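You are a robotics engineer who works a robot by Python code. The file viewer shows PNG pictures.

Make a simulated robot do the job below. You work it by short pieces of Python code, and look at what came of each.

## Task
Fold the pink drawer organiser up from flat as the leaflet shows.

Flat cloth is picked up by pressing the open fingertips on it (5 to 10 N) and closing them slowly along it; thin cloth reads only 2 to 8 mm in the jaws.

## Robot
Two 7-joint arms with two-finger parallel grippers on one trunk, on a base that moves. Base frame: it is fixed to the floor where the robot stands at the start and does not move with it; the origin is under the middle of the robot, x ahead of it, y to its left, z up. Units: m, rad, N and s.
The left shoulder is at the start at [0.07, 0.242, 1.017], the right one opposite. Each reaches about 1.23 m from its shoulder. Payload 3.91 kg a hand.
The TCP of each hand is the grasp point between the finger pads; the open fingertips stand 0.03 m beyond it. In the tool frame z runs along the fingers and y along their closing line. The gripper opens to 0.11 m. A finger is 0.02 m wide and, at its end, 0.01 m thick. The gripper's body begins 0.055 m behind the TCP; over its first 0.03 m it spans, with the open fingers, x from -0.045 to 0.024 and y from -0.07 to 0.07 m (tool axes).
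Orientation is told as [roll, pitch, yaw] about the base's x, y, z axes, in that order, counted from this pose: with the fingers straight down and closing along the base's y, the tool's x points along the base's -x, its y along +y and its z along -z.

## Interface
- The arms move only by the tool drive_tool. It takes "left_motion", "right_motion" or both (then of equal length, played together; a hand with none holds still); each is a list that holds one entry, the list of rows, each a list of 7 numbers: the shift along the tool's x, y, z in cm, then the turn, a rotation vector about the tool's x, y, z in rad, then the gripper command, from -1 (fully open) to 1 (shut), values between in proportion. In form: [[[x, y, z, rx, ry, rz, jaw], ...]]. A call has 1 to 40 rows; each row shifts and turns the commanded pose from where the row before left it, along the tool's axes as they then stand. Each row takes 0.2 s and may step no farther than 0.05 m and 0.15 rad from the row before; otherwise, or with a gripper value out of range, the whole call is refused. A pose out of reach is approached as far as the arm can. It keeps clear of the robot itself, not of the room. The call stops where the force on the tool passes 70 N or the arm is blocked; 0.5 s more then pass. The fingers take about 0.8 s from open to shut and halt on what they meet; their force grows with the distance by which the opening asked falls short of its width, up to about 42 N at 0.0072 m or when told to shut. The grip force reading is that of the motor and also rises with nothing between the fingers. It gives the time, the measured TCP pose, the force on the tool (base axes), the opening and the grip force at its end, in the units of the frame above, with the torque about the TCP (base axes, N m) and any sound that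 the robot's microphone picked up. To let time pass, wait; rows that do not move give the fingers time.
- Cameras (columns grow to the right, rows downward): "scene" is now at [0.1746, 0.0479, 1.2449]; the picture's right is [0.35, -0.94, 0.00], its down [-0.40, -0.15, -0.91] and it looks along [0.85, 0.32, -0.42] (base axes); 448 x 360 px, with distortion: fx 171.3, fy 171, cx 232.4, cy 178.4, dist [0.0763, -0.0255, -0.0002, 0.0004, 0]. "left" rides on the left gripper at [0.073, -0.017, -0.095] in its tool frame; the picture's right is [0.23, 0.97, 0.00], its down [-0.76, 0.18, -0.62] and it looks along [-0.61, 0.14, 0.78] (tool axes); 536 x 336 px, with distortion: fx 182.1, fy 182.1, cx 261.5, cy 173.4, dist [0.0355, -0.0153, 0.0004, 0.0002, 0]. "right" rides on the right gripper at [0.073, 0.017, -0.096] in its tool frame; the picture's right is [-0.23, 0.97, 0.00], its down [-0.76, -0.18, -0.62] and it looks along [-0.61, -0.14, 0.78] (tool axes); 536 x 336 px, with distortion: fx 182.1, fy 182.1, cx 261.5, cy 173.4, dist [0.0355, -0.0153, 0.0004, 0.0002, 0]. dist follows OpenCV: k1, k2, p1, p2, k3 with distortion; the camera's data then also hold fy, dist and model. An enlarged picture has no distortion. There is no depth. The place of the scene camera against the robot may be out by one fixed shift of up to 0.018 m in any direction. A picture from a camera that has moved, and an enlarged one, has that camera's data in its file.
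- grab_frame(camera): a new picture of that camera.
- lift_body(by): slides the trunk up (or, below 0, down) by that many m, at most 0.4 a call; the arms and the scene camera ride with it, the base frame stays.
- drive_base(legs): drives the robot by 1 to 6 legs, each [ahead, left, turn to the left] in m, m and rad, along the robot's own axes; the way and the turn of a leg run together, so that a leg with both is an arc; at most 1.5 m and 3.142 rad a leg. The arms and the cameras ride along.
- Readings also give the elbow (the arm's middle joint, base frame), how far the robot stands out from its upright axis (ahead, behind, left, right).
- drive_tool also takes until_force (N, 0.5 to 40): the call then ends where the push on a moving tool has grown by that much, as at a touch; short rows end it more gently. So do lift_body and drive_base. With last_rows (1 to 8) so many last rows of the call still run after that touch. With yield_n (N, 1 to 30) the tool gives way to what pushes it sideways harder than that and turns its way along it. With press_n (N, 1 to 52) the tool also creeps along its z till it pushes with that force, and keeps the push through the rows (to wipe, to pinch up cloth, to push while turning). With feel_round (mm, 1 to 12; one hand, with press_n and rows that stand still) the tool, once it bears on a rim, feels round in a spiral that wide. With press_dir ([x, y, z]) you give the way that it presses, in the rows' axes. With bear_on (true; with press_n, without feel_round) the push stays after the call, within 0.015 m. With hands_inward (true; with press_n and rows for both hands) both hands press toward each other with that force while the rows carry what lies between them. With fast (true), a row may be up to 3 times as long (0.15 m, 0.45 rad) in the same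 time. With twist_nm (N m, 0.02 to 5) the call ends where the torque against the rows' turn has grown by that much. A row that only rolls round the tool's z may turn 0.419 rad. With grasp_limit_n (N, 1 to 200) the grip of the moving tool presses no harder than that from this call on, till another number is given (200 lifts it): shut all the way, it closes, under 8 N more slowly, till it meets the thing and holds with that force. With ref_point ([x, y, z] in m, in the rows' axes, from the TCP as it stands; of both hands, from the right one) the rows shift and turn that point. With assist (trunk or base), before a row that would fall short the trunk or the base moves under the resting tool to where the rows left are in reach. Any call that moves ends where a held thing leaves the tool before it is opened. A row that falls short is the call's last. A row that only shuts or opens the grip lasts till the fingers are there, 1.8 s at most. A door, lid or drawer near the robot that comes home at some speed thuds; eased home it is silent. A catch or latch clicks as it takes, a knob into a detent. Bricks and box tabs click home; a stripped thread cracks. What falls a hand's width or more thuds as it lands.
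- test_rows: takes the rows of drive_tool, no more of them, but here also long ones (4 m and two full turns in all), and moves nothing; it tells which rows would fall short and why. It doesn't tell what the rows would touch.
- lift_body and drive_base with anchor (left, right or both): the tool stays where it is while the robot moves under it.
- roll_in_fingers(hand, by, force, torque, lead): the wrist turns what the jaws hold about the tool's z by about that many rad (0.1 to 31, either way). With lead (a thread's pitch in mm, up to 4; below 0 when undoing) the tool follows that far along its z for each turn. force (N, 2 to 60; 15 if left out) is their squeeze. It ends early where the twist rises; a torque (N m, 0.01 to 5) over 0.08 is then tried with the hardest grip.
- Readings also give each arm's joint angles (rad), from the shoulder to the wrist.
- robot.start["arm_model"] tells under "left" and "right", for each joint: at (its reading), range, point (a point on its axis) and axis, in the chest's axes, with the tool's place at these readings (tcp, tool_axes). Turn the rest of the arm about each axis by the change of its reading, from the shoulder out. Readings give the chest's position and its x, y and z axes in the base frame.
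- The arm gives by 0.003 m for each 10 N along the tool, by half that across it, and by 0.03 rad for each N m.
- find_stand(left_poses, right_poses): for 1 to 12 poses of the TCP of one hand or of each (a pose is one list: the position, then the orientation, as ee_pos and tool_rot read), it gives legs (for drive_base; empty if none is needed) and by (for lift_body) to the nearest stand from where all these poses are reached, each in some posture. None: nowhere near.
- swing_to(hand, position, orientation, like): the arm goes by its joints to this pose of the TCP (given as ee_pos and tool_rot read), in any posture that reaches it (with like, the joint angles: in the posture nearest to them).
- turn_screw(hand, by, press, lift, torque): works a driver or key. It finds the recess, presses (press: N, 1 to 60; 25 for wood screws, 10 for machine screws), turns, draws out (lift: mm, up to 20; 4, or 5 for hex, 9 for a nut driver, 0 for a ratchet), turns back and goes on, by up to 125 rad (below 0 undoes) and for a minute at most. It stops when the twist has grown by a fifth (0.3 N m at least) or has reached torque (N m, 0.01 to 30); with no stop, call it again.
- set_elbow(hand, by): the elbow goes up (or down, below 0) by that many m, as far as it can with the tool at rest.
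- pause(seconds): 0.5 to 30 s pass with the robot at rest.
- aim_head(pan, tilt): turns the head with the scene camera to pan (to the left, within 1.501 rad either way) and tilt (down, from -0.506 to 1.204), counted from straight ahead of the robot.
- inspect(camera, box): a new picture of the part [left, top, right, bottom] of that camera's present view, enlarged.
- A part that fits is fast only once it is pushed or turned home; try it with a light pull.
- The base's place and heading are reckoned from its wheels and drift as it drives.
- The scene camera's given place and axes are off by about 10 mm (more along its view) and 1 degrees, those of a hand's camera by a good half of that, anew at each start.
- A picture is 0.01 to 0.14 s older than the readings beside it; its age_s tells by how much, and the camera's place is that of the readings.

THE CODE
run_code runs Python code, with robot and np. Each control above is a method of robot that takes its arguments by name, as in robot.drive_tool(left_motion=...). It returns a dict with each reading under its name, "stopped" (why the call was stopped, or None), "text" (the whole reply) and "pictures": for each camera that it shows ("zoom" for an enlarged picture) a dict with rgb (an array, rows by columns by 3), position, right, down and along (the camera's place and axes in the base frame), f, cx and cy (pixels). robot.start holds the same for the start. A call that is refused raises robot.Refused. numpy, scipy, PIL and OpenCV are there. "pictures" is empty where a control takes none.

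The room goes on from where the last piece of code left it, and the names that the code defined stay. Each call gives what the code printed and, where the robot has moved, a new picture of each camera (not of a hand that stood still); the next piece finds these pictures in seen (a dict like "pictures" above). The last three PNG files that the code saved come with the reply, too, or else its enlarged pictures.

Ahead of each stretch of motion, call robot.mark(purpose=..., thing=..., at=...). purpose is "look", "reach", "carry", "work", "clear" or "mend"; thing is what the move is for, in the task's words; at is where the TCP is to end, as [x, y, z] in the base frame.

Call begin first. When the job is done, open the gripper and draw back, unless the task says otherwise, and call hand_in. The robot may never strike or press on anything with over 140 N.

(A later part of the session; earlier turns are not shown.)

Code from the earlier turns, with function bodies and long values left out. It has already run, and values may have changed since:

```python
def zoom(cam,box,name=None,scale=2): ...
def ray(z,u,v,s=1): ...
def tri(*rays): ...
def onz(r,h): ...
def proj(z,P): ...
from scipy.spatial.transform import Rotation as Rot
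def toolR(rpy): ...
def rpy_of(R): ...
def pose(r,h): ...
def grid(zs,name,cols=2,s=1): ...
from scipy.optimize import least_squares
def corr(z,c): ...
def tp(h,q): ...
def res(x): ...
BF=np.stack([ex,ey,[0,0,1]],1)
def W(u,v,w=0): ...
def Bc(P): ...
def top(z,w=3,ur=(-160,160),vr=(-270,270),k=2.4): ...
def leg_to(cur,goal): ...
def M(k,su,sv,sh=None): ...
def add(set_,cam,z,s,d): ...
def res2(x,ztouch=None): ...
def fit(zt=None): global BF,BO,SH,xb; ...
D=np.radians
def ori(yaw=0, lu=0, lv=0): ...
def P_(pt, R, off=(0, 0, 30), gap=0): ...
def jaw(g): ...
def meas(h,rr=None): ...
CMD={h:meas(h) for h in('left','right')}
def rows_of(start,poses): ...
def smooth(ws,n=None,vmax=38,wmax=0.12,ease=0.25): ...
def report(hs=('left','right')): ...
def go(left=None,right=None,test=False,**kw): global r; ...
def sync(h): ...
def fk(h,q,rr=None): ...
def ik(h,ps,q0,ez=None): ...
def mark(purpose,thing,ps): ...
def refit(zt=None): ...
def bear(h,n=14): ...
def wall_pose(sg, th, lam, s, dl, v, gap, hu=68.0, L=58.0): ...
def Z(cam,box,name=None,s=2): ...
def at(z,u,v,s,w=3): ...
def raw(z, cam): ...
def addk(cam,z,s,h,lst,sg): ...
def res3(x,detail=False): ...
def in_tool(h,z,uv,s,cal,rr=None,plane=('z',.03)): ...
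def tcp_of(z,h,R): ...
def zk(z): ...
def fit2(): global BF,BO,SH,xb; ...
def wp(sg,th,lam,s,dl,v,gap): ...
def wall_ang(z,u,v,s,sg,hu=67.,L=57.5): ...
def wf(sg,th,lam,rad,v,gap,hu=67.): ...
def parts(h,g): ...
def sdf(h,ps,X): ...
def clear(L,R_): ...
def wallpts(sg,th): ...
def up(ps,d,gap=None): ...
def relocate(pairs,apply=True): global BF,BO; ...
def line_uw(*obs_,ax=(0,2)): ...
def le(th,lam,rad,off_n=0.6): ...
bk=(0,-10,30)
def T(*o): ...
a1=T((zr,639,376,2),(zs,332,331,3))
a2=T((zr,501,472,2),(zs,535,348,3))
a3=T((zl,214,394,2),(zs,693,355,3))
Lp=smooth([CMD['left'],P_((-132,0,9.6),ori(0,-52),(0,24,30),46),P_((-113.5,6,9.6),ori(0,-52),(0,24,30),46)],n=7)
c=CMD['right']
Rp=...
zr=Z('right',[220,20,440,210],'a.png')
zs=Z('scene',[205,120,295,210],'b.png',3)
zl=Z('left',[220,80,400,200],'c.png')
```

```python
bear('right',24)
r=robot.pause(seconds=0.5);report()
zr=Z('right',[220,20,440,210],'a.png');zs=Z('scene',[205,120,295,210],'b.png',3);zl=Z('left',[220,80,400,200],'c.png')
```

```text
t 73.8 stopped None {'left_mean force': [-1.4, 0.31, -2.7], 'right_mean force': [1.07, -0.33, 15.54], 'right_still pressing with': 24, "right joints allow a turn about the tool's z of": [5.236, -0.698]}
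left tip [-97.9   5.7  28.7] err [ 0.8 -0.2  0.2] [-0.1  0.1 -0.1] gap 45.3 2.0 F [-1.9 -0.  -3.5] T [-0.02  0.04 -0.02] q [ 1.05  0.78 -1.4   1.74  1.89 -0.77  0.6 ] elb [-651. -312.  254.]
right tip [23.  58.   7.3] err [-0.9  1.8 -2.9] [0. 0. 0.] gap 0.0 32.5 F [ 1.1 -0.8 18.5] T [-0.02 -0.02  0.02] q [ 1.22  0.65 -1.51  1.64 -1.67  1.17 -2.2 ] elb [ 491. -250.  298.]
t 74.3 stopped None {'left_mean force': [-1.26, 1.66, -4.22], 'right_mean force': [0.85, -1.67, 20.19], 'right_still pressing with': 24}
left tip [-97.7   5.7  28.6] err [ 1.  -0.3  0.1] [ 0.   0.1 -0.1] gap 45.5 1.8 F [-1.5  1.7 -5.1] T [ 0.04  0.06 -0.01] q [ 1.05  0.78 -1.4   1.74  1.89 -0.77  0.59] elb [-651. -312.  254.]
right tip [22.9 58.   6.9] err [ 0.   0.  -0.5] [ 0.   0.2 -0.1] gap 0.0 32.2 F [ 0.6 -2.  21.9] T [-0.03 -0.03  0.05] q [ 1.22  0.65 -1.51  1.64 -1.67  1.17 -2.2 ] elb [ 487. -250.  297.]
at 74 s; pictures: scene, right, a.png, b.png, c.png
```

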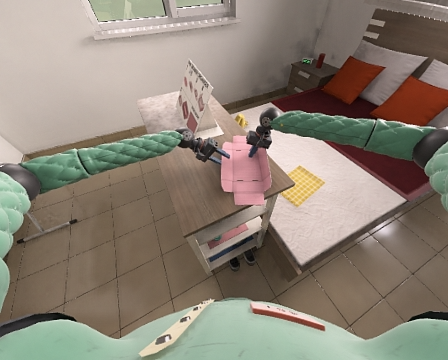

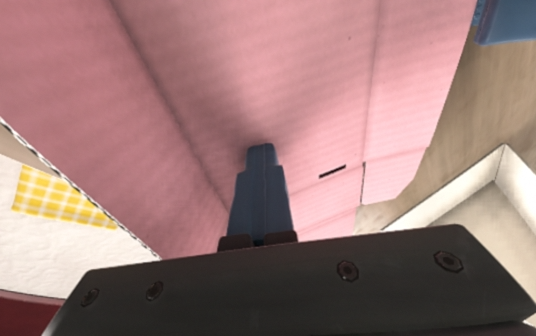

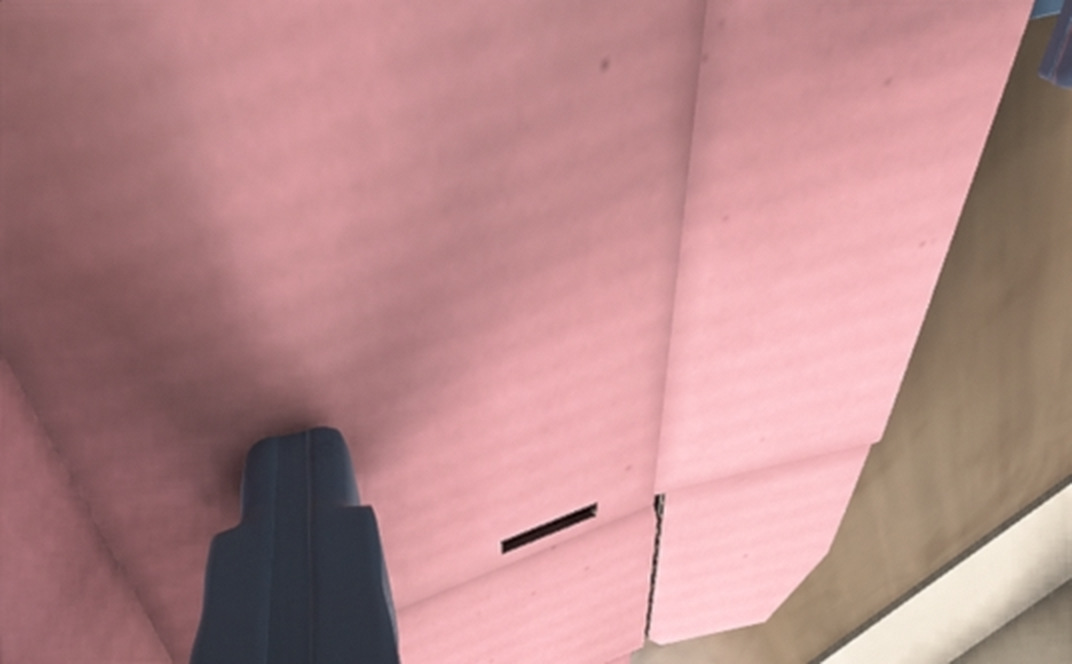

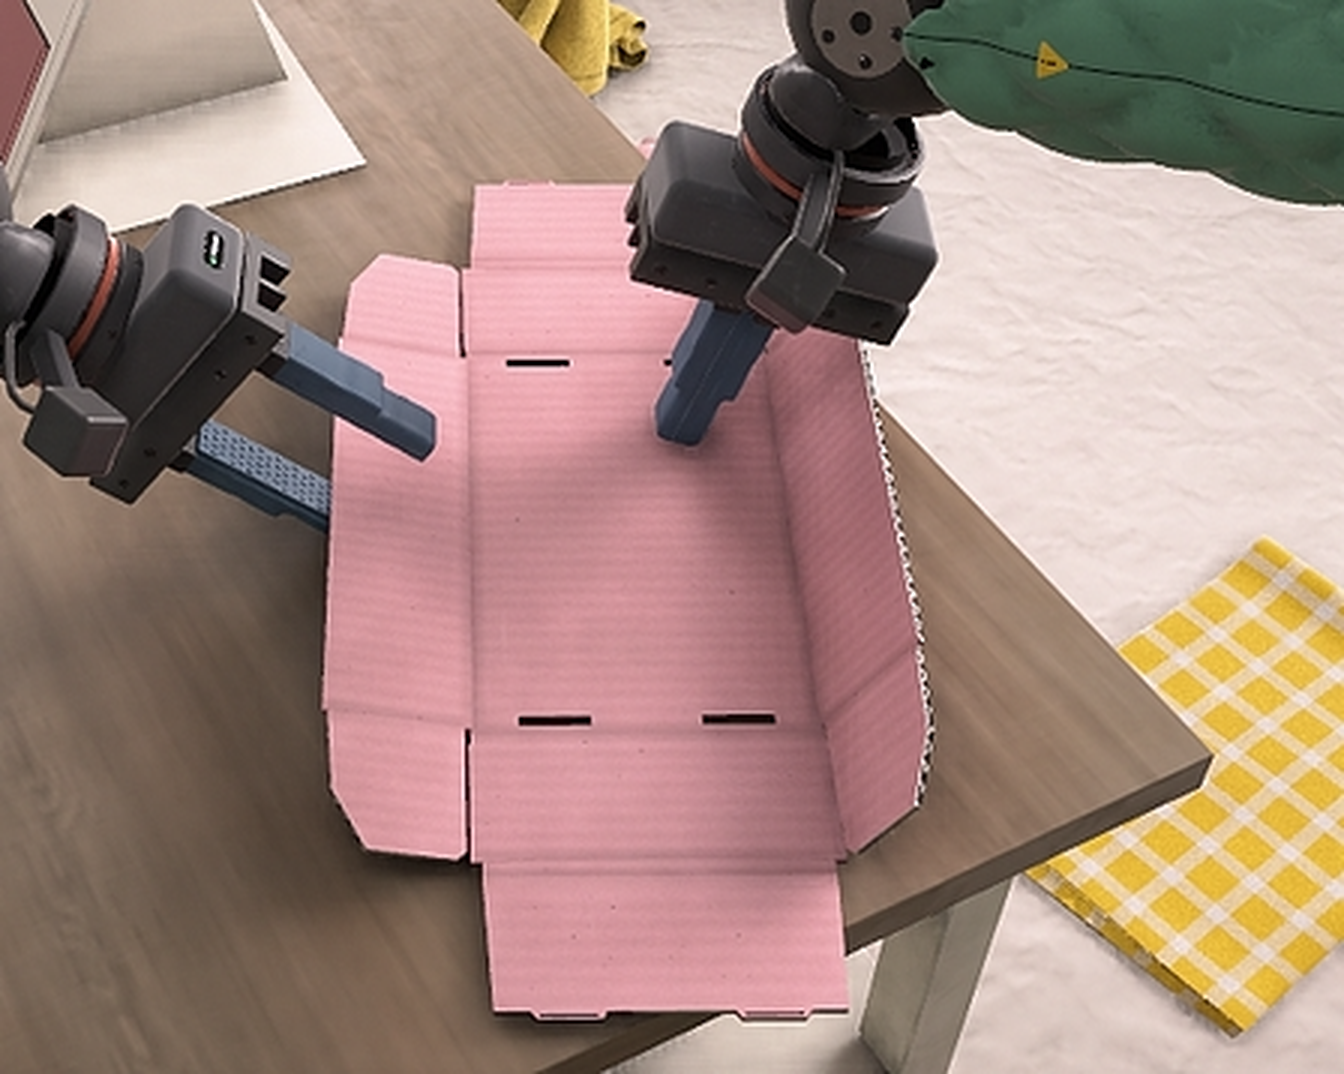

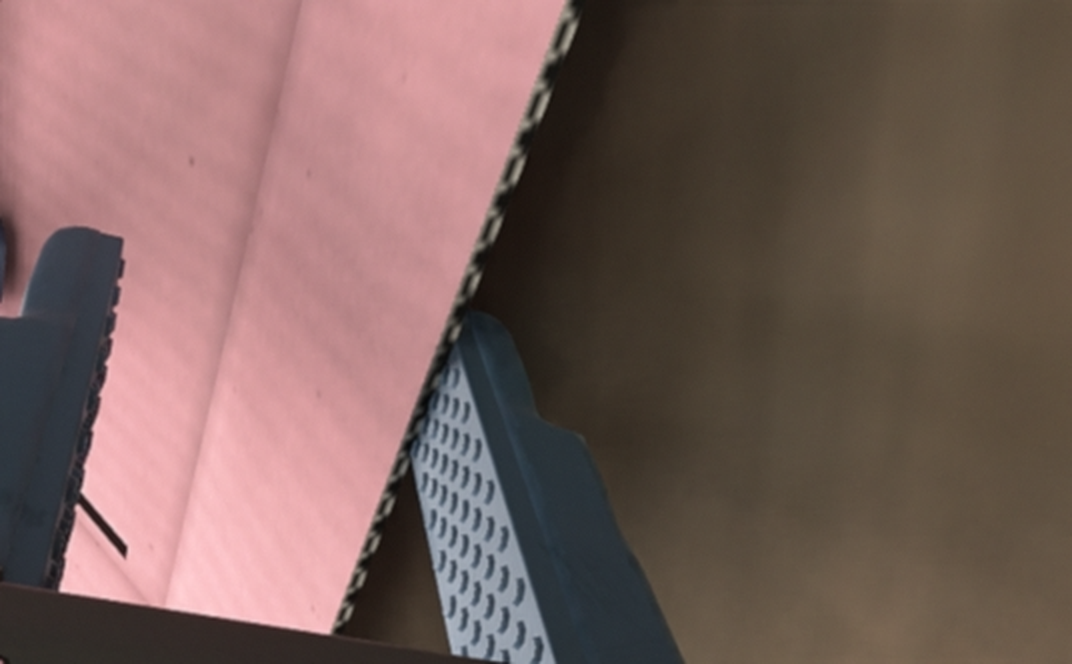

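```python
relocate([(at(zs,555,720,3),M('s',-1,-1)),(at(zs,739,719,3),M('s',1,-1)),(at(zs,538,363,3),M('s',-1,1)),(at(zs,495,1009,3),M('i',-1,-1)),(at(zs,849,1007,3),M('i',1,-1)),(at(zs,476,185,3),M('i',-1,1)),(at(zr,549,528,2),M('s',-1,1))])
print(wall_ang(zs,900,520,3,1))
CMD['left']=up(CMD['left'],(0.8,-0.3,0.2));p,R,g=CMD['left'];t=p+R@[0,23,30];print(t,np.hypot(t[0]+67,t[2]-1.5),np.degrees(np.arctan2(t[2]-1.5,-t[0]-67)));v0=t[1]
r0=np.hypot(t[0]+67,t[2]-1.5)
arc=[wf(-1,th,lam,r0-dr,v0,46) for th,lam,dr in((15,52,.3),(21,52,.7),(29,51,1),(38,50,1),(48,48,1),(59,46,1),(70,45,1),(81,44,1),(92,44,1),(103,44,1),(114,44,1),(124,45,1),(132,46,1),(137,46,1),(140,46,1))]
Rn=meas('right');cl=[clear(a,Rn) for a in arc];print(cl)
mark("work","fold up the left long wall",arc[-1])
if min(cl)>10 and 44<r0<52: go(left=arc+[arc[-1]]*2)
zs=Z('scene',[205,120,295,210],'b.png',3)
```

```text
shift [2.1 0.2] turn deg 0.74 res [[0.0, 0.2], [-0.4, 1.3], [-0.2, 0.0], [-0.1, 0.3], [-0.7, 2.0], [0.2, -3.1], [1.2, -0.7]]
(56.6, -44)
[-114.1168    6.9868   10.588 ] 47.98526560454075 10.917286309573797
[87, 83, 77, 71, 62, 53, 45, 37, 31, 26, 22, 20, 20, 20, 20]
t 77.8 stopped None {'left_mean force': [-6.06, 0.77, 4.42], 'right_mean force': [0.39, -1.74, 22.7], 'right_still pressing with': 24, "left joints allow a turn about the tool's z of": [3.84, -2.793]}
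left tip [-19.5   7.7  54. ] err [-2.6  0.6  3.9] [ 0.3  0.4 -0. ] gap 45.2 0.4 F [-5.9 -0.7  4.1] T [-0.    0.24 -0.02] q [ 1.18  0.66 -1.5   1.75  1.7  -0.77  0.89] elb [-603. -251.  283.]
right tip [21.6 56.1  5.3] err [ 0.1 -1.5 -2.1] [ 0.   0.2 -0.1] gap 0.0 32.3 F [ 0.9 -2.1 23.1] T [-0.03  0.02 -0.01] q [ 1.22  0.65 -1.51  1.63 -1.67  1.17 -2.2 ] elb [ 484. -257.  297.]
at 78 s; pictures: scene, left, b.png
```

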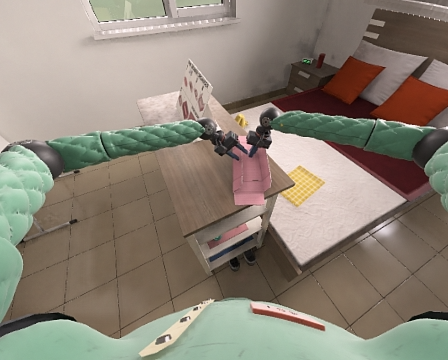

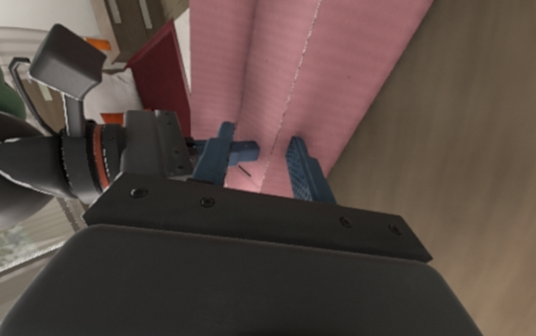

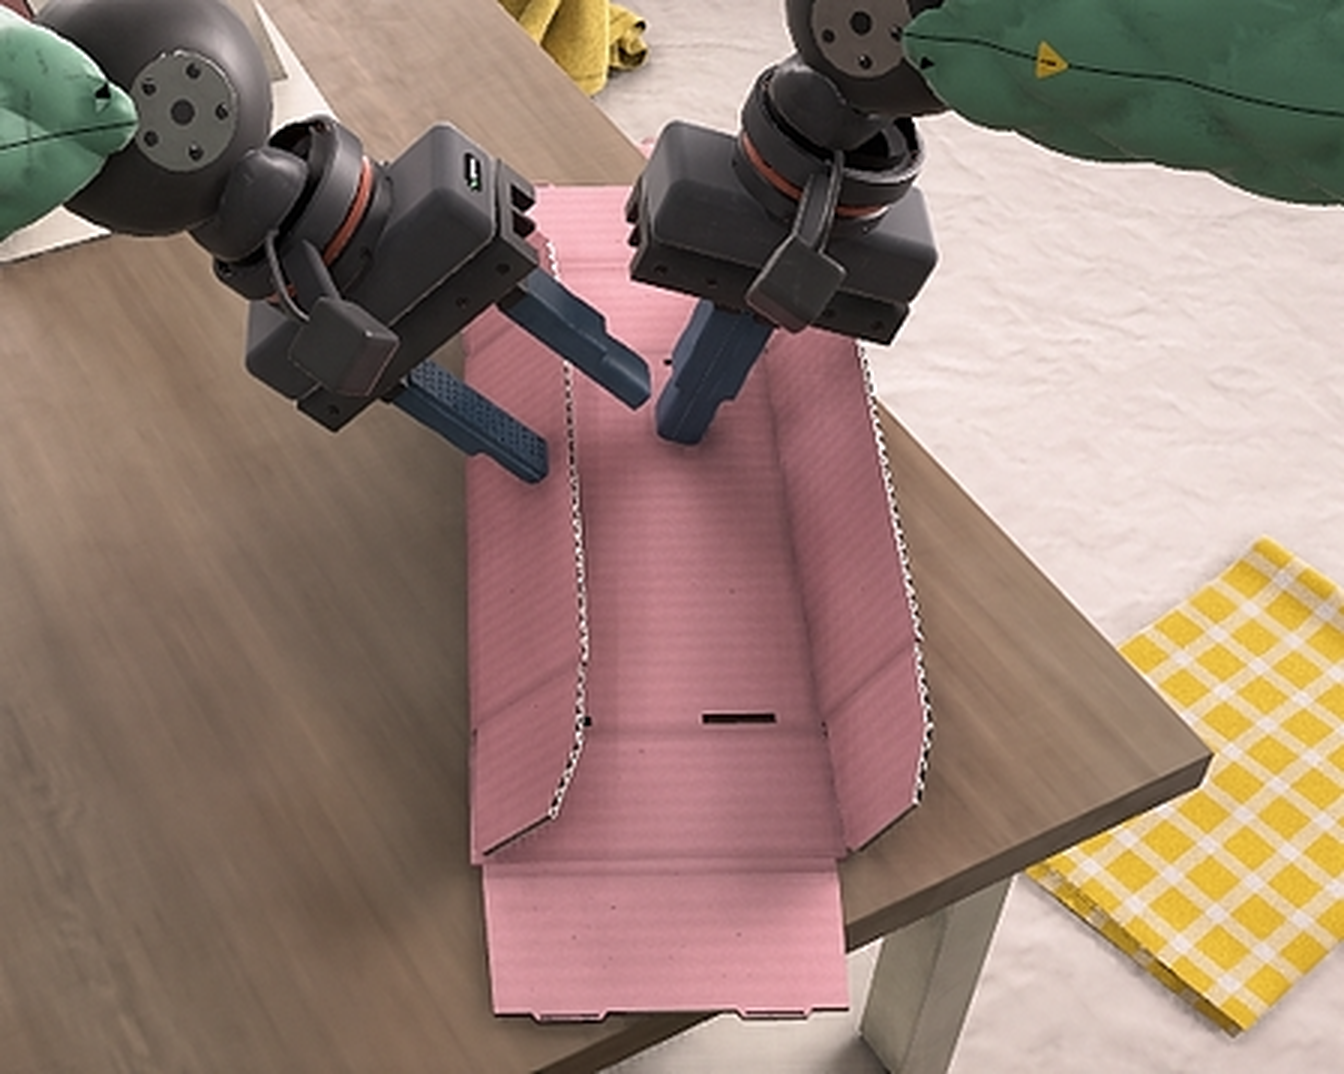

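```python
EAR=np.array([(a,h) for a in np.linspace(0,62.5,26) for h in np.linspace(2,np.interp(a,[0,37,62.5],[55.3,53.3,39]),22)])
def earframe(sg,sv,th,psi):
    t=D(th);e=np.array([sg*np.cos(t),0,np.sin(t)]);ni=np.array([-sg*np.sin(t),0,np.cos(t)]);vv=np.array([0,sv,0.]);s=D(psi)
    return np.array([sg*67,sv*105.5,2.0]),np.cos(s)*vv+np.sin(s)*ni,e,np.sin(s)*vv-np.cos(s)*ni
def earpts(sg,sv,th,psi):
    o,a,e,n=earframe(sg,sv,th,psi);return o+EAR[:,:1]*a+EAR[:,1:]*e
def touch(h,ps,n,X,gapmm=1.5):
    lo=40.
    for d in np.arange(40,-20,-.25):
        if sdf(h,up(ps,n*d),X).min()<=gapmm: break
    return up(ps,n*d)
def ear_pose(h,sg,sv,th,psi,rho,w,R,gapmm=1.5):
    o,a,e,n=earframe(sg,sv,th,psi);p=o+rho*a;p=p+e*(w-p[2])/e[2];nh=n*[1,1,0];nh/=np.linalg.norm(nh)
    return touch(h,P_(p,R),nh,earpts(sg,sv,th,psi),gapmm)
rel=[wf(-1,th,lam,rad,v0,46) for th,lam,rad in((134,46,47),(124,44,47),(112,41,47),(100,38,47),(88,35,47),(78,32,48),(70,30,51),(66,28,58),(68,26,66))]
OE=ori(0,0,-25)
w0=touch('left',P_((100,-86,41),OE),np.array([1.,0,0]),wallpts(1,56),7)
tr=smooth([rel[-1],P_((-62,-45,82),ori(0,-18,-12),gap=20),P_((0,-95,82),ori(0,-5,-24)),P_((100,-92,74),OE),w0],ease=.12)
push=[touch('left',P_((80,-86,w),OE),np.array([1.,0,0]),wallpts(1,th)) for th,w in((58,41),(68,45),(80,48),(92,49),(100,48),(92,49),(80,48))]
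push.append(touch('left',P_((80,-92,46),OE),np.array([1.,0,0]),wallpts(1,76),6))
Rn=meas('right');Lp=rel+tr+push
print(len(Lp),[clear(a,Rn) for a in Lp])
print([round(min(sdf('left',a,wallpts(1,56)).min(),sdf('left',a,wallpts(-1,77)).min(),sdf('left',a,earpts(1,-1,56,0)).min())) for a in tr])
print([(a[0]+a[1]@[0,0,30]).round() for a in push])
go(left=Lp,test=True)
```

```text
27 [18, 18, 20, 24, 29, 35, 40, 43, 41, 47, 64, 60, 46, 46, 47, 44, 41, 33, 29, 29, 29, 29, 29, 29, 29, 29, 34]
[14, 16, 17, 30, 58, 76, 43, 23, 5, 7]
[array([109., -86.,  41.]), array([100., -86.,  45.]), array([ 88., -86.,  48.]), array([ 77., -86.,  49.]), array([ 70., -86.,  48.]), array([ 77., -86.,  49.]), array([ 88., -86.,  48.]), array([ 97., -92.,  46.])]
every row is in reach
at 78 s; pictures: scene
```

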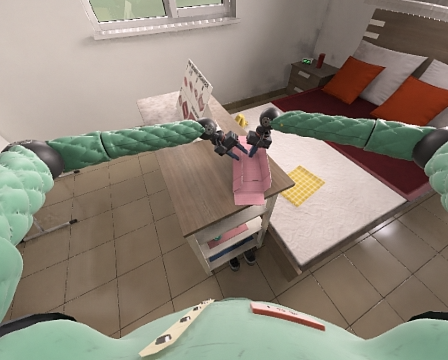

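```python
tr=smooth([rel[-1],P_((-62,-45,82),ori(0,-18,-12),gap=20),P_((0,-90,82),ori(0,-5,-24)),P_((110,-90,72),OE),w0],ease=.2)
mark("reach","right long wall",w0)
go(left=rel+tr)
mark("mend","stand the right long wall up again",push[4])
go(left=push)
zs=Z('scene',[205,120,295,210],'b.png',3);zl=Z('left',[130,0,536,220],'a.png')
```

```text
t 82.8 stopped None {'right_still pressing with': 24, "left joints allow a turn about the tool's z of": [5.236, -2.269]}
left tip [117.3 -84.9  40.7] err [ 1.4  1.2 -0.3] [-0.2  0.1 -0.1] gap 0.1 29.8 F [ 0.6  1.1 -0.7] T [-0.02 -0.    0.  ] q [ 1.41  0.2  -1.81  1.88  0.9  -1.45  1.81] elb [-370. -139.  358.]
right tip [21.7 56.2  5.2] err [ 0.  -1.4 -2.1] [ 0.1 -0.  -0. ] gap 0.0 32.1 F [-1.9 -1.9 24.9] T [-0.06  0.05  0.06] q [ 1.22  0.65 -1.51  1.64 -1.68  1.17 -2.19] elb [ 479. -254.  301.]
t 84.8 stopped None {'right_still pressing with': 24, "left joints allow a turn about the tool's z of": [5.236, -2.269]}
left tip [ 94.8 -92.2  45.9] err [-1.9 -0.1 -0.1] [-0.2  0.1 -0.1] gap 0.1 30.6 F [ 0.8  0.  -0.3] T [-0.01 -0.01  0.04] q [ 1.42  0.23 -1.81  1.92  0.89 -1.46  1.81] elb [-392. -143.  357.]
right tip [21.7 56.2  5.2] err [ 0.  -1.4 -2.1] [ 0.1 -0.  -0. ] gap 0.0 32.4 F [-0.1 -1.8 25. ] T [-0.06  0.05  0.  ] q [ 1.22  0.65 -1.51  1.63 -1.68  1.17 -2.19] elb [ 479. -254.  301.]
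at 85 s; pictures: scene, left, b.png, a.png
```

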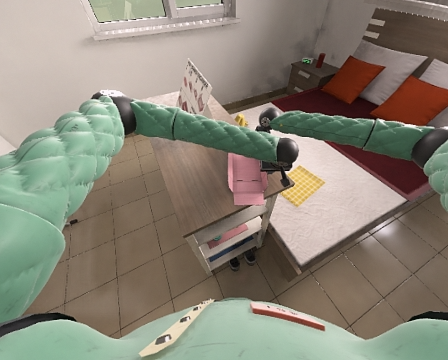

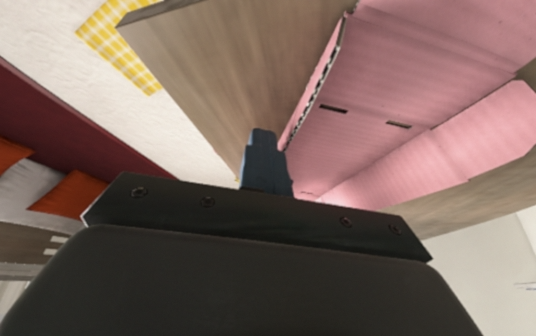

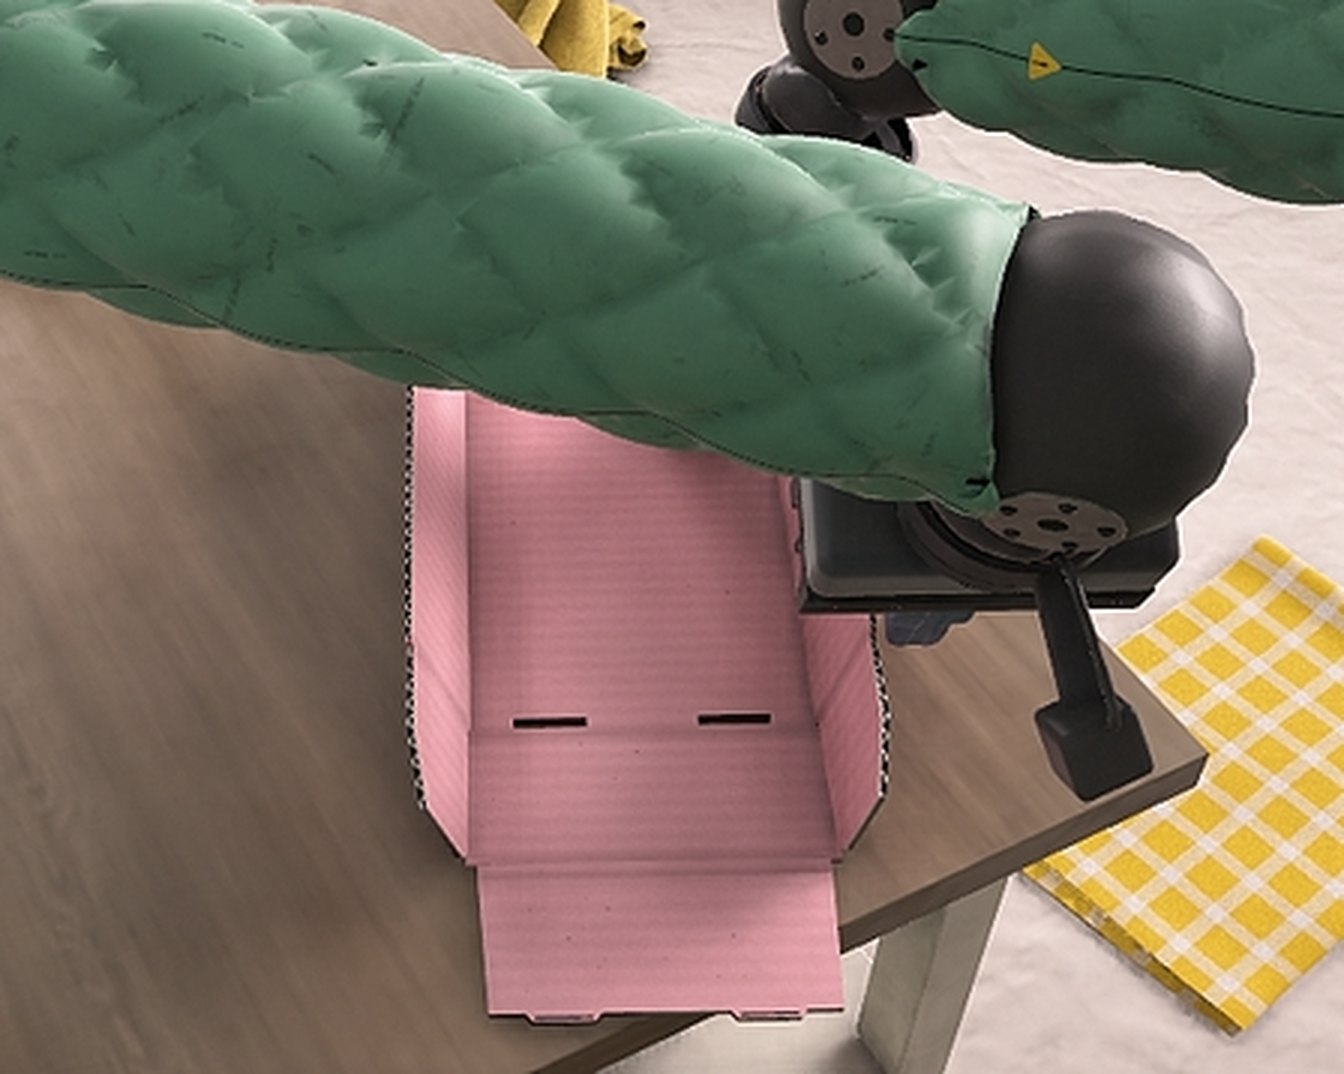

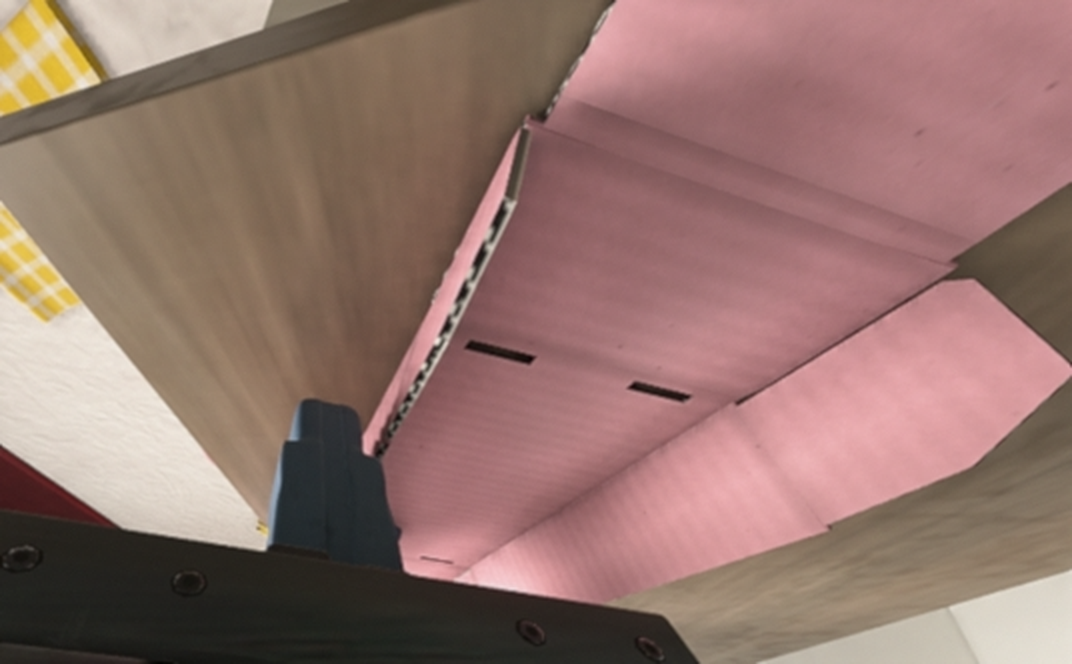

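```python
def slot_px(z,guess,s,win=45):
    g=z['rgb'].astype(float).mean(2);u,v=guess;w=int(win/s);x0=max(0,int(u/s-w));y0=max(0,int(v/s-w*.6));P=g[y0:int(v/s+w*.6),x0:int(u/s+w)]
    m=np.clip(np.median(P)*.7-P,0,None);yy,xx=np.indices(P.shape);return ((m*xx).sum()/m.sum()+x0+.5)*s-.5,((m*yy).sum()/m.sum()+y0+.5)*s-.5
zr=Z('right',[220,20,440,210]);q=slot_px(zr,(549,528),2,70);print(q)
relocate([(at(zs,550,722,3),M('s',-1,-1)),(at(zs,734,719,3),M('s',1,-1)),(at(zs,489,1012,3),M('i',-1,-1)),(at(zs,844,1007,3),M('i',1,-1)),(at(zl,501,352,2),M('s',1,-1)),(at(zl,660,392,2),M('s',-1,-1)),(at(zr,*q,2),M('s',-1,1))])
print(wall_ang(zs,874,630,3,1),wall_ang(zs,409,520,3,-1),wall_ang(zl,390,440,2,1),T((zl,830,528,2),(zs,414,645,3)))
seq=((0,38),(10,38),(22,39),(35,40),(48,41),(61,42),(74,43),(87,44),(100,45),(112,46),(123,47),(131,47),(136,47))
e0=ear_pose('left',1,-1,76,0,36,28,OE,5)
eR=[ear_pose('left',1,-1,min(78+ps/25,82),ps,rho,28,OE) for ps,rho in seq]
print([clear(a,Rn) for a in eR]);print(np.array([(a[0]+a[1]@[0,0,30]).round() for a in [e0]+eR]).T)
```

```text
(np.float64(545.9256668955381), np.float64(526.134664381735))
shift [-0.9 -1. ] turn deg 0.06 res [[-0.7, 0.3], [-1.2, 0.6], [-0.5, 0.7], [-1.4, 1.4], [2.0, -0.9], [2.6, -1.1], [-0.7, -1.0]]
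(74.9, -106) (70.1, -44) (79.0, -106) (array([ -84.2, -108.4,   57.8]), np.float64(0.6))
[88, 90, 92, 91, 88, 82, 74, 63, 54, 45, 36, 31, 27]
[[  98.   92.   84.   73.   61.   51.   41.   33.   27.   24.   23.   24.   26.   27.]
 [-142. -144. -146. -148. -147. -144. -138. -130. -119. -109. -100.  -91.  -85.  -82.]
 [  28.   28.   28.   28.   28.   28.   28.   28.   28.   28.   28.   28.   28.   28.]]
at 85 s; pictures: 147_zoom.png
```

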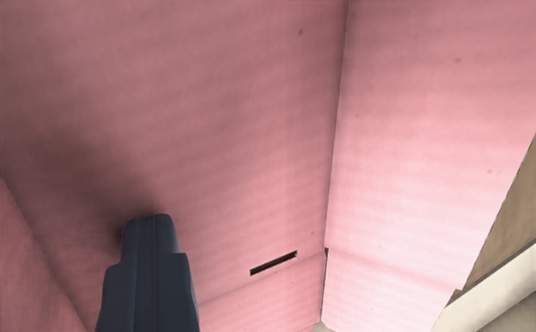

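```python
mark("work","fold in the near right ear",eR[-1])
go(left=smooth([CMD['left'],e0],n=3,ease=.1)+eR+[eR[-1]]*2)
zs=Z('scene',[205,140,295,215],'b.png',3);zl=Z('left',[100,0,506,220],'a.png')
```

```text
t 88.4 stopped None {'left_mean force': [0.05, -0.77, -0.05], 'right_mean force': [-0.68, -1.98, 25.25], 'right_still pressing with': 24, "left joints allow a turn about the tool's z of": [5.236, -2.443]}
left tip [ 26.8 -80.3  27.3] err [-0.7  1.5 -0.7] [-0.2  0.1 -0.2] gap 0.1 29.8 F [ 0.8 -0.6  0.6] T [-0.02  0.04 -0.03] q [ 1.42  0.36 -1.85  1.99  0.86 -1.4   1.79] elb [-458. -157.  364.]
right tip [22.7 57.2  5.2] err [ 0.  -1.4 -2.1] [ 0.1 -0.  -0. ] gap 0.0 32.2 F [-0.3 -2.6 25.2] T [-0.05  0.06  0.01] q [ 1.22  0.65 -1.51  1.64 -1.68  1.17 -2.19] elb [ 481. -254.  297.]
at 88 s; pictures: scene, left, b.png, a.png
```

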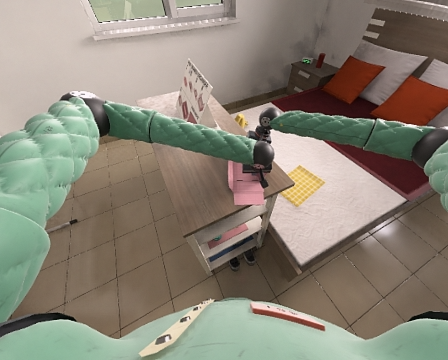

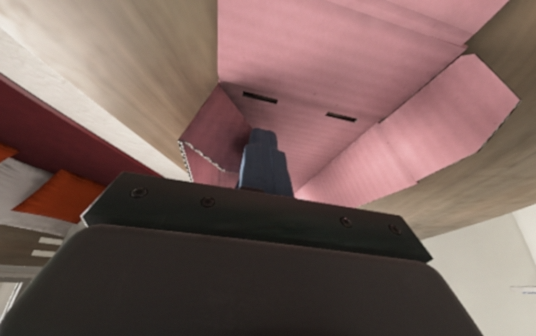

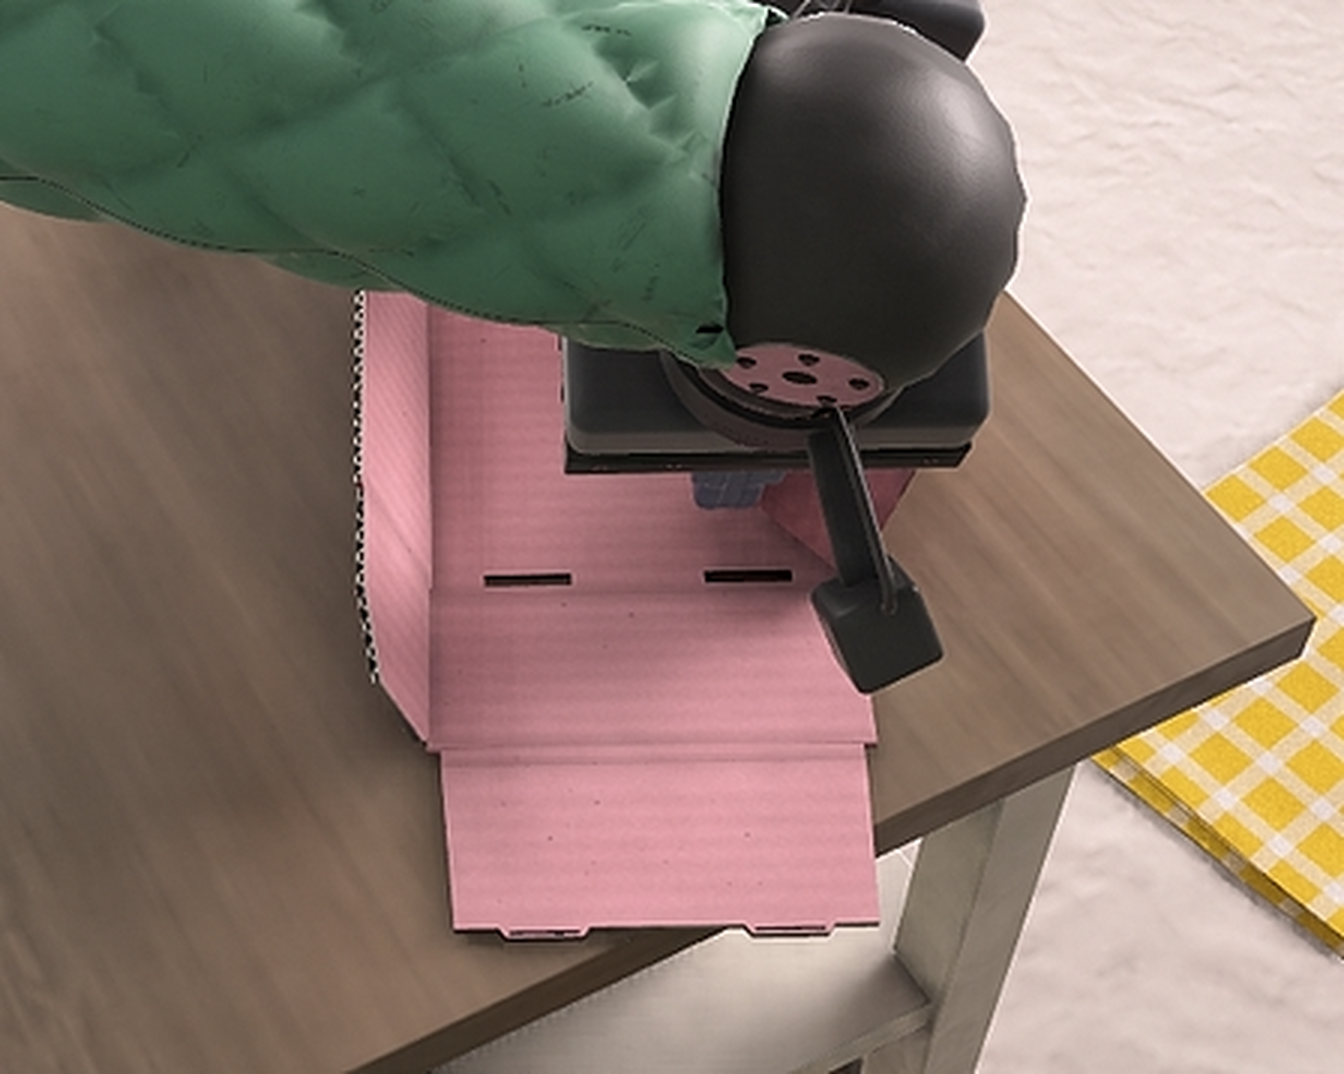

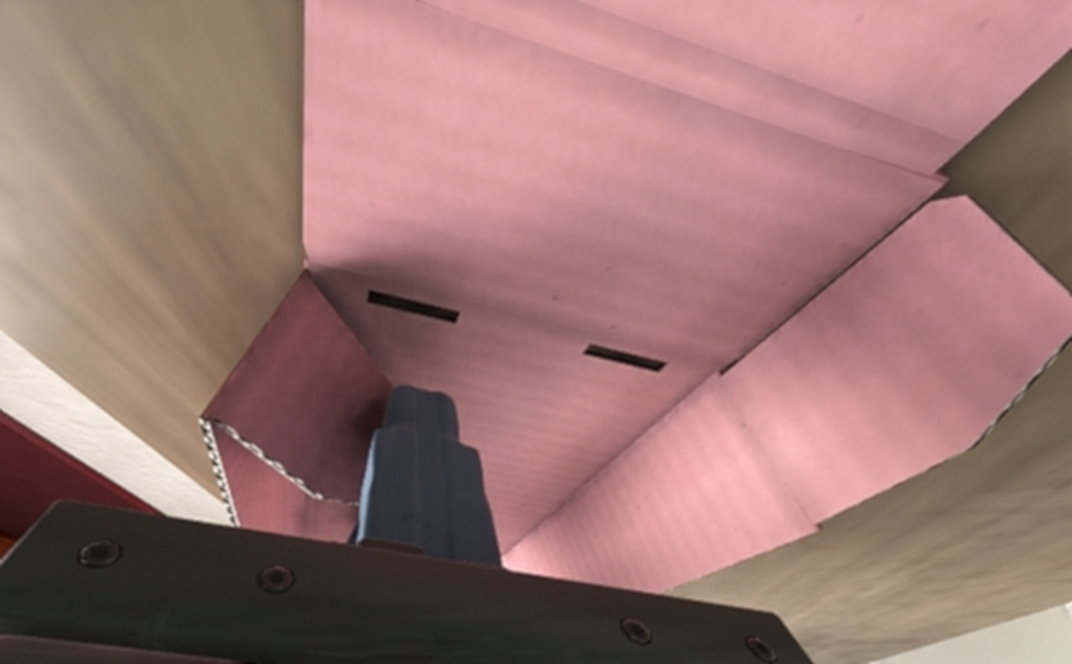

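```python
def recentre(z,pairs,s=2):
    d=np.mean([np.r_[np.array(m[:2])-at(z,*uv,s,3.5)[:2],0] for uv,m in pairs],0);o=dict(z);o['position']=z['position']+BF@d/1000;print('cam shift',d.round(1));return o
def ear_fit(sg,sv,obs_):
    def f(x):
        o,a,e,n=earframe(sg,sv,*x);out=[]
        for z,u,v,s,(ra,h) in obs_:
            p,d=ray(z,u,v,s);out+=list(np.cross(W(*(o+ra*a+h*e))-p,d)*1000)
        return out
    so=min((least_squares(f,[76,p0]) for p0 in(60,120)),key=lambda s:s.cost);return so.x.round(1),round(float(np.abs(so.fun).max()),1)
z=recentre(zl,[((413,306),M('s',1,-1)),((625,358),M('s',-1,-1))])
print(ear_fit(1,-1,[(z,206,422,2,(0,57.5)),(z,320,497,2,(37,53.3))]),wall_ang(z,821,530,2,-1))
```

```text
cam shift [-0.7  1.8  0. ]
(array([ 79.1, 135.3]), 0.1) (68.2, -104)
at 88 s; pictures: none, as the robot has not moved
```

```python
eR2=[ear_pose('left',1,-1,82,ps,47,28,OE) for ps in(140,144,148,152,155)]
print([clear(a,Rn) for a in eR2])
go(left=eR2,until_force=2.5)
zl=Z('left',[100,0,506,220],'a.png');zr=Z('right',[0,0,536,200],'b.png')
```

```text
[25, 22, 20, 17, 15]
t 89.8 stopped None {'right_still pressing with': 24, "left joints allow a turn about the tool's z of": [5.236, -2.443]}
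left tip [ 38.  -70.4  28.5] err [-0.3 -1.6  0.6] [-0.2  0.1 -0.2] gap 0.1 30.3 F [-0.1 -0.5  0.1] T [-0.03 -0.01  0.01] q [ 1.42  0.34 -1.84  1.95  0.87 -1.4   1.77] elb [-451. -155.  361.]
right tip [22.6 57.3  5.2] err [ 0.  -1.3 -2.1] [ 0.1 -0.  -0. ] gap 0.0 32.3 F [-0.8 -1.4 24.4] T [-0.04  0.03  0.05] q [ 1.22  0.65 -1.51  1.64 -1.68  1.17 -2.19] elb [ 481. -254.  297.]
at 90 s; pictures: scene, left, a.png, b.png
```

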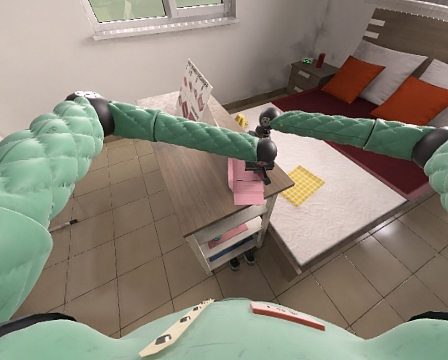

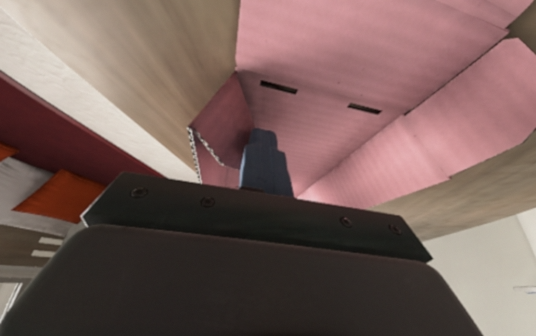

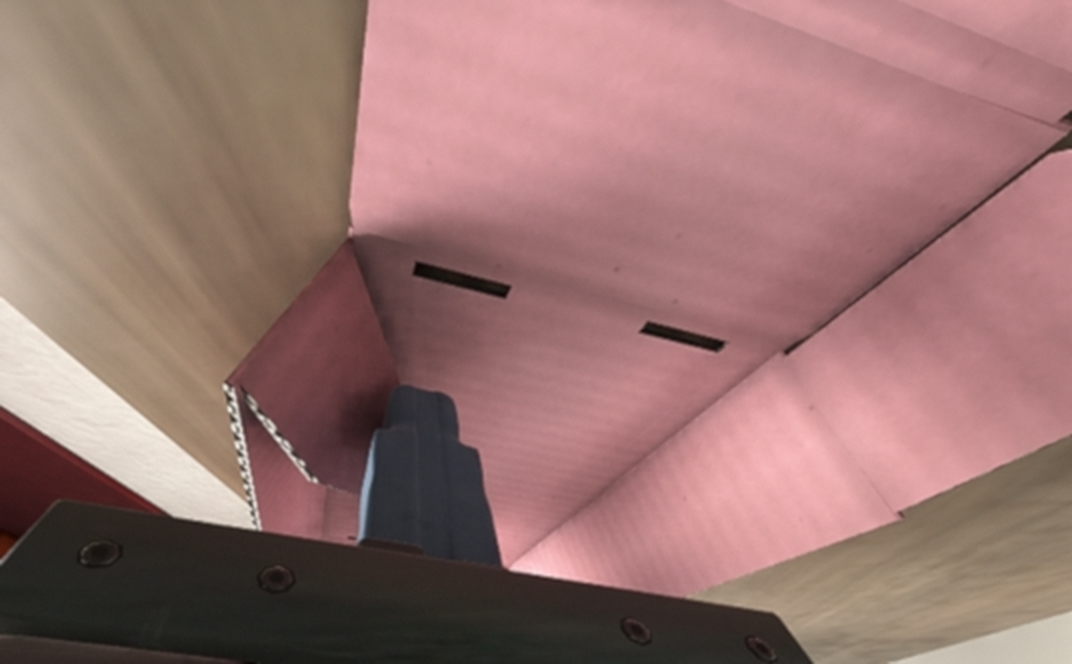

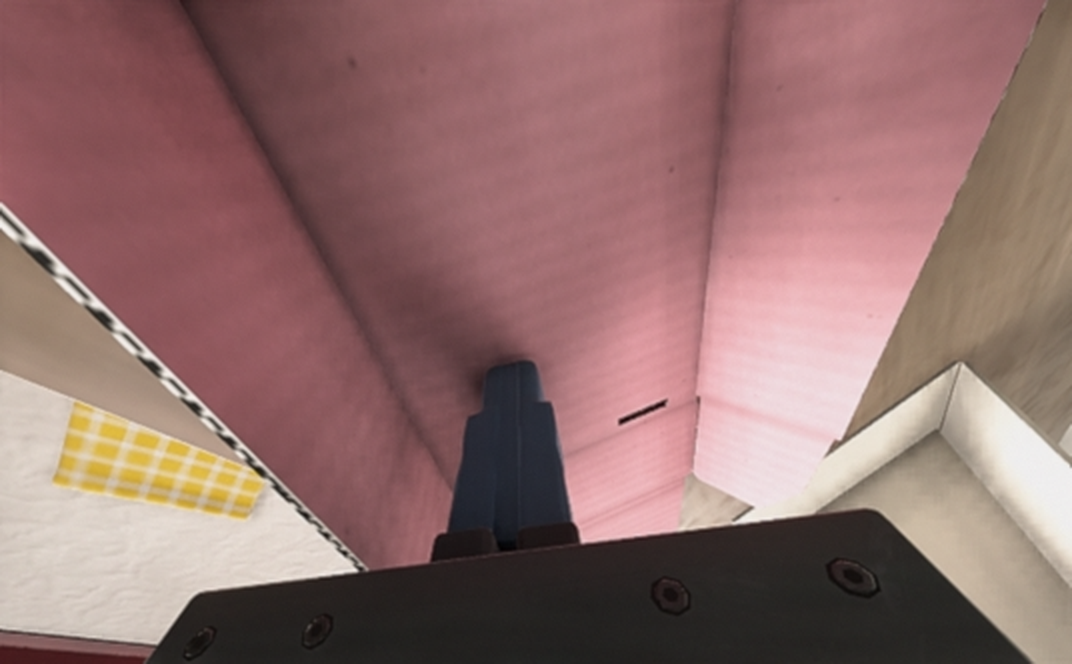

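```python
z=recentre(zl,[((462,280),M('s',1,-1)),((683,336),M('s',-1,-1))])
print(ear_fit(1,-1,[(z,229,385,2,(0,57.5)),(z,314,481,2,(37,53.3))]))
back=[ear_pose('left',1,-1,81,ps,47,28,OE) for ps in(149,137,123,108,93)]
e0=ear_pose('left',-1,-1,71,0,36,28,OE,4)
tr=smooth([back[-1],P_((20,-138,28),OE),P_((-25,-178,29),OE),P_((-72,-189,29),OE),P_((-99,-178,28),OE),e0],n=10,ease=.1)
print([round(sdf('left',a,earpts(-1,-1,71,0)).min()) for a in tr],[round(sdf('left',a,earpts(1,-1,77,75)).min()) for a in tr])
mark("reach","near left ear",e0)
go(left=back+tr)
zs=Z('scene',[205,140,295,215],'b.png',3);zl=Z('left',[0,0,400,220],'a.png')
```

```text
cam shift [1.3 0.2 0. ]
(array([ 73.4, 150.9]), 0.5)
[70, 74, 63, 46, 28, 13, 10, 10, 8, 4] [-3, 14, 31, 49, 65, 84, 101, 102, 94, 90]
t 93.8 stopped None {'right_still pressing with': 24, "left joints allow a turn about the tool's z of": [5.236, -2.618]}
left tip [-101.4 -141.9   28.4] err [-0.3 -0.3  0.4] [-0.1 -0.1 -0.2] gap 0.1 30.0 F [-0.1  0.6  0.2] T [0.   0.03 0.01] q [ 1.45  0.6  -1.94  2.24  0.76 -1.39  1.82] elb [-580. -207.  381.]
right tip [22.8 57.3  5.2] err [ 0.  -1.3 -2.1] [ 0.1 -0.3  0. ] gap 0.0 32.1 F [ 0.6 -1.6 24.9] T [-0.04  0.02  0.04] q [ 1.22  0.65 -1.51  1.63 -1.68  1.17 -2.19] elb [ 481. -257.  294.]
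at 94 s; pictures: scene, left, b.png, a.png
```

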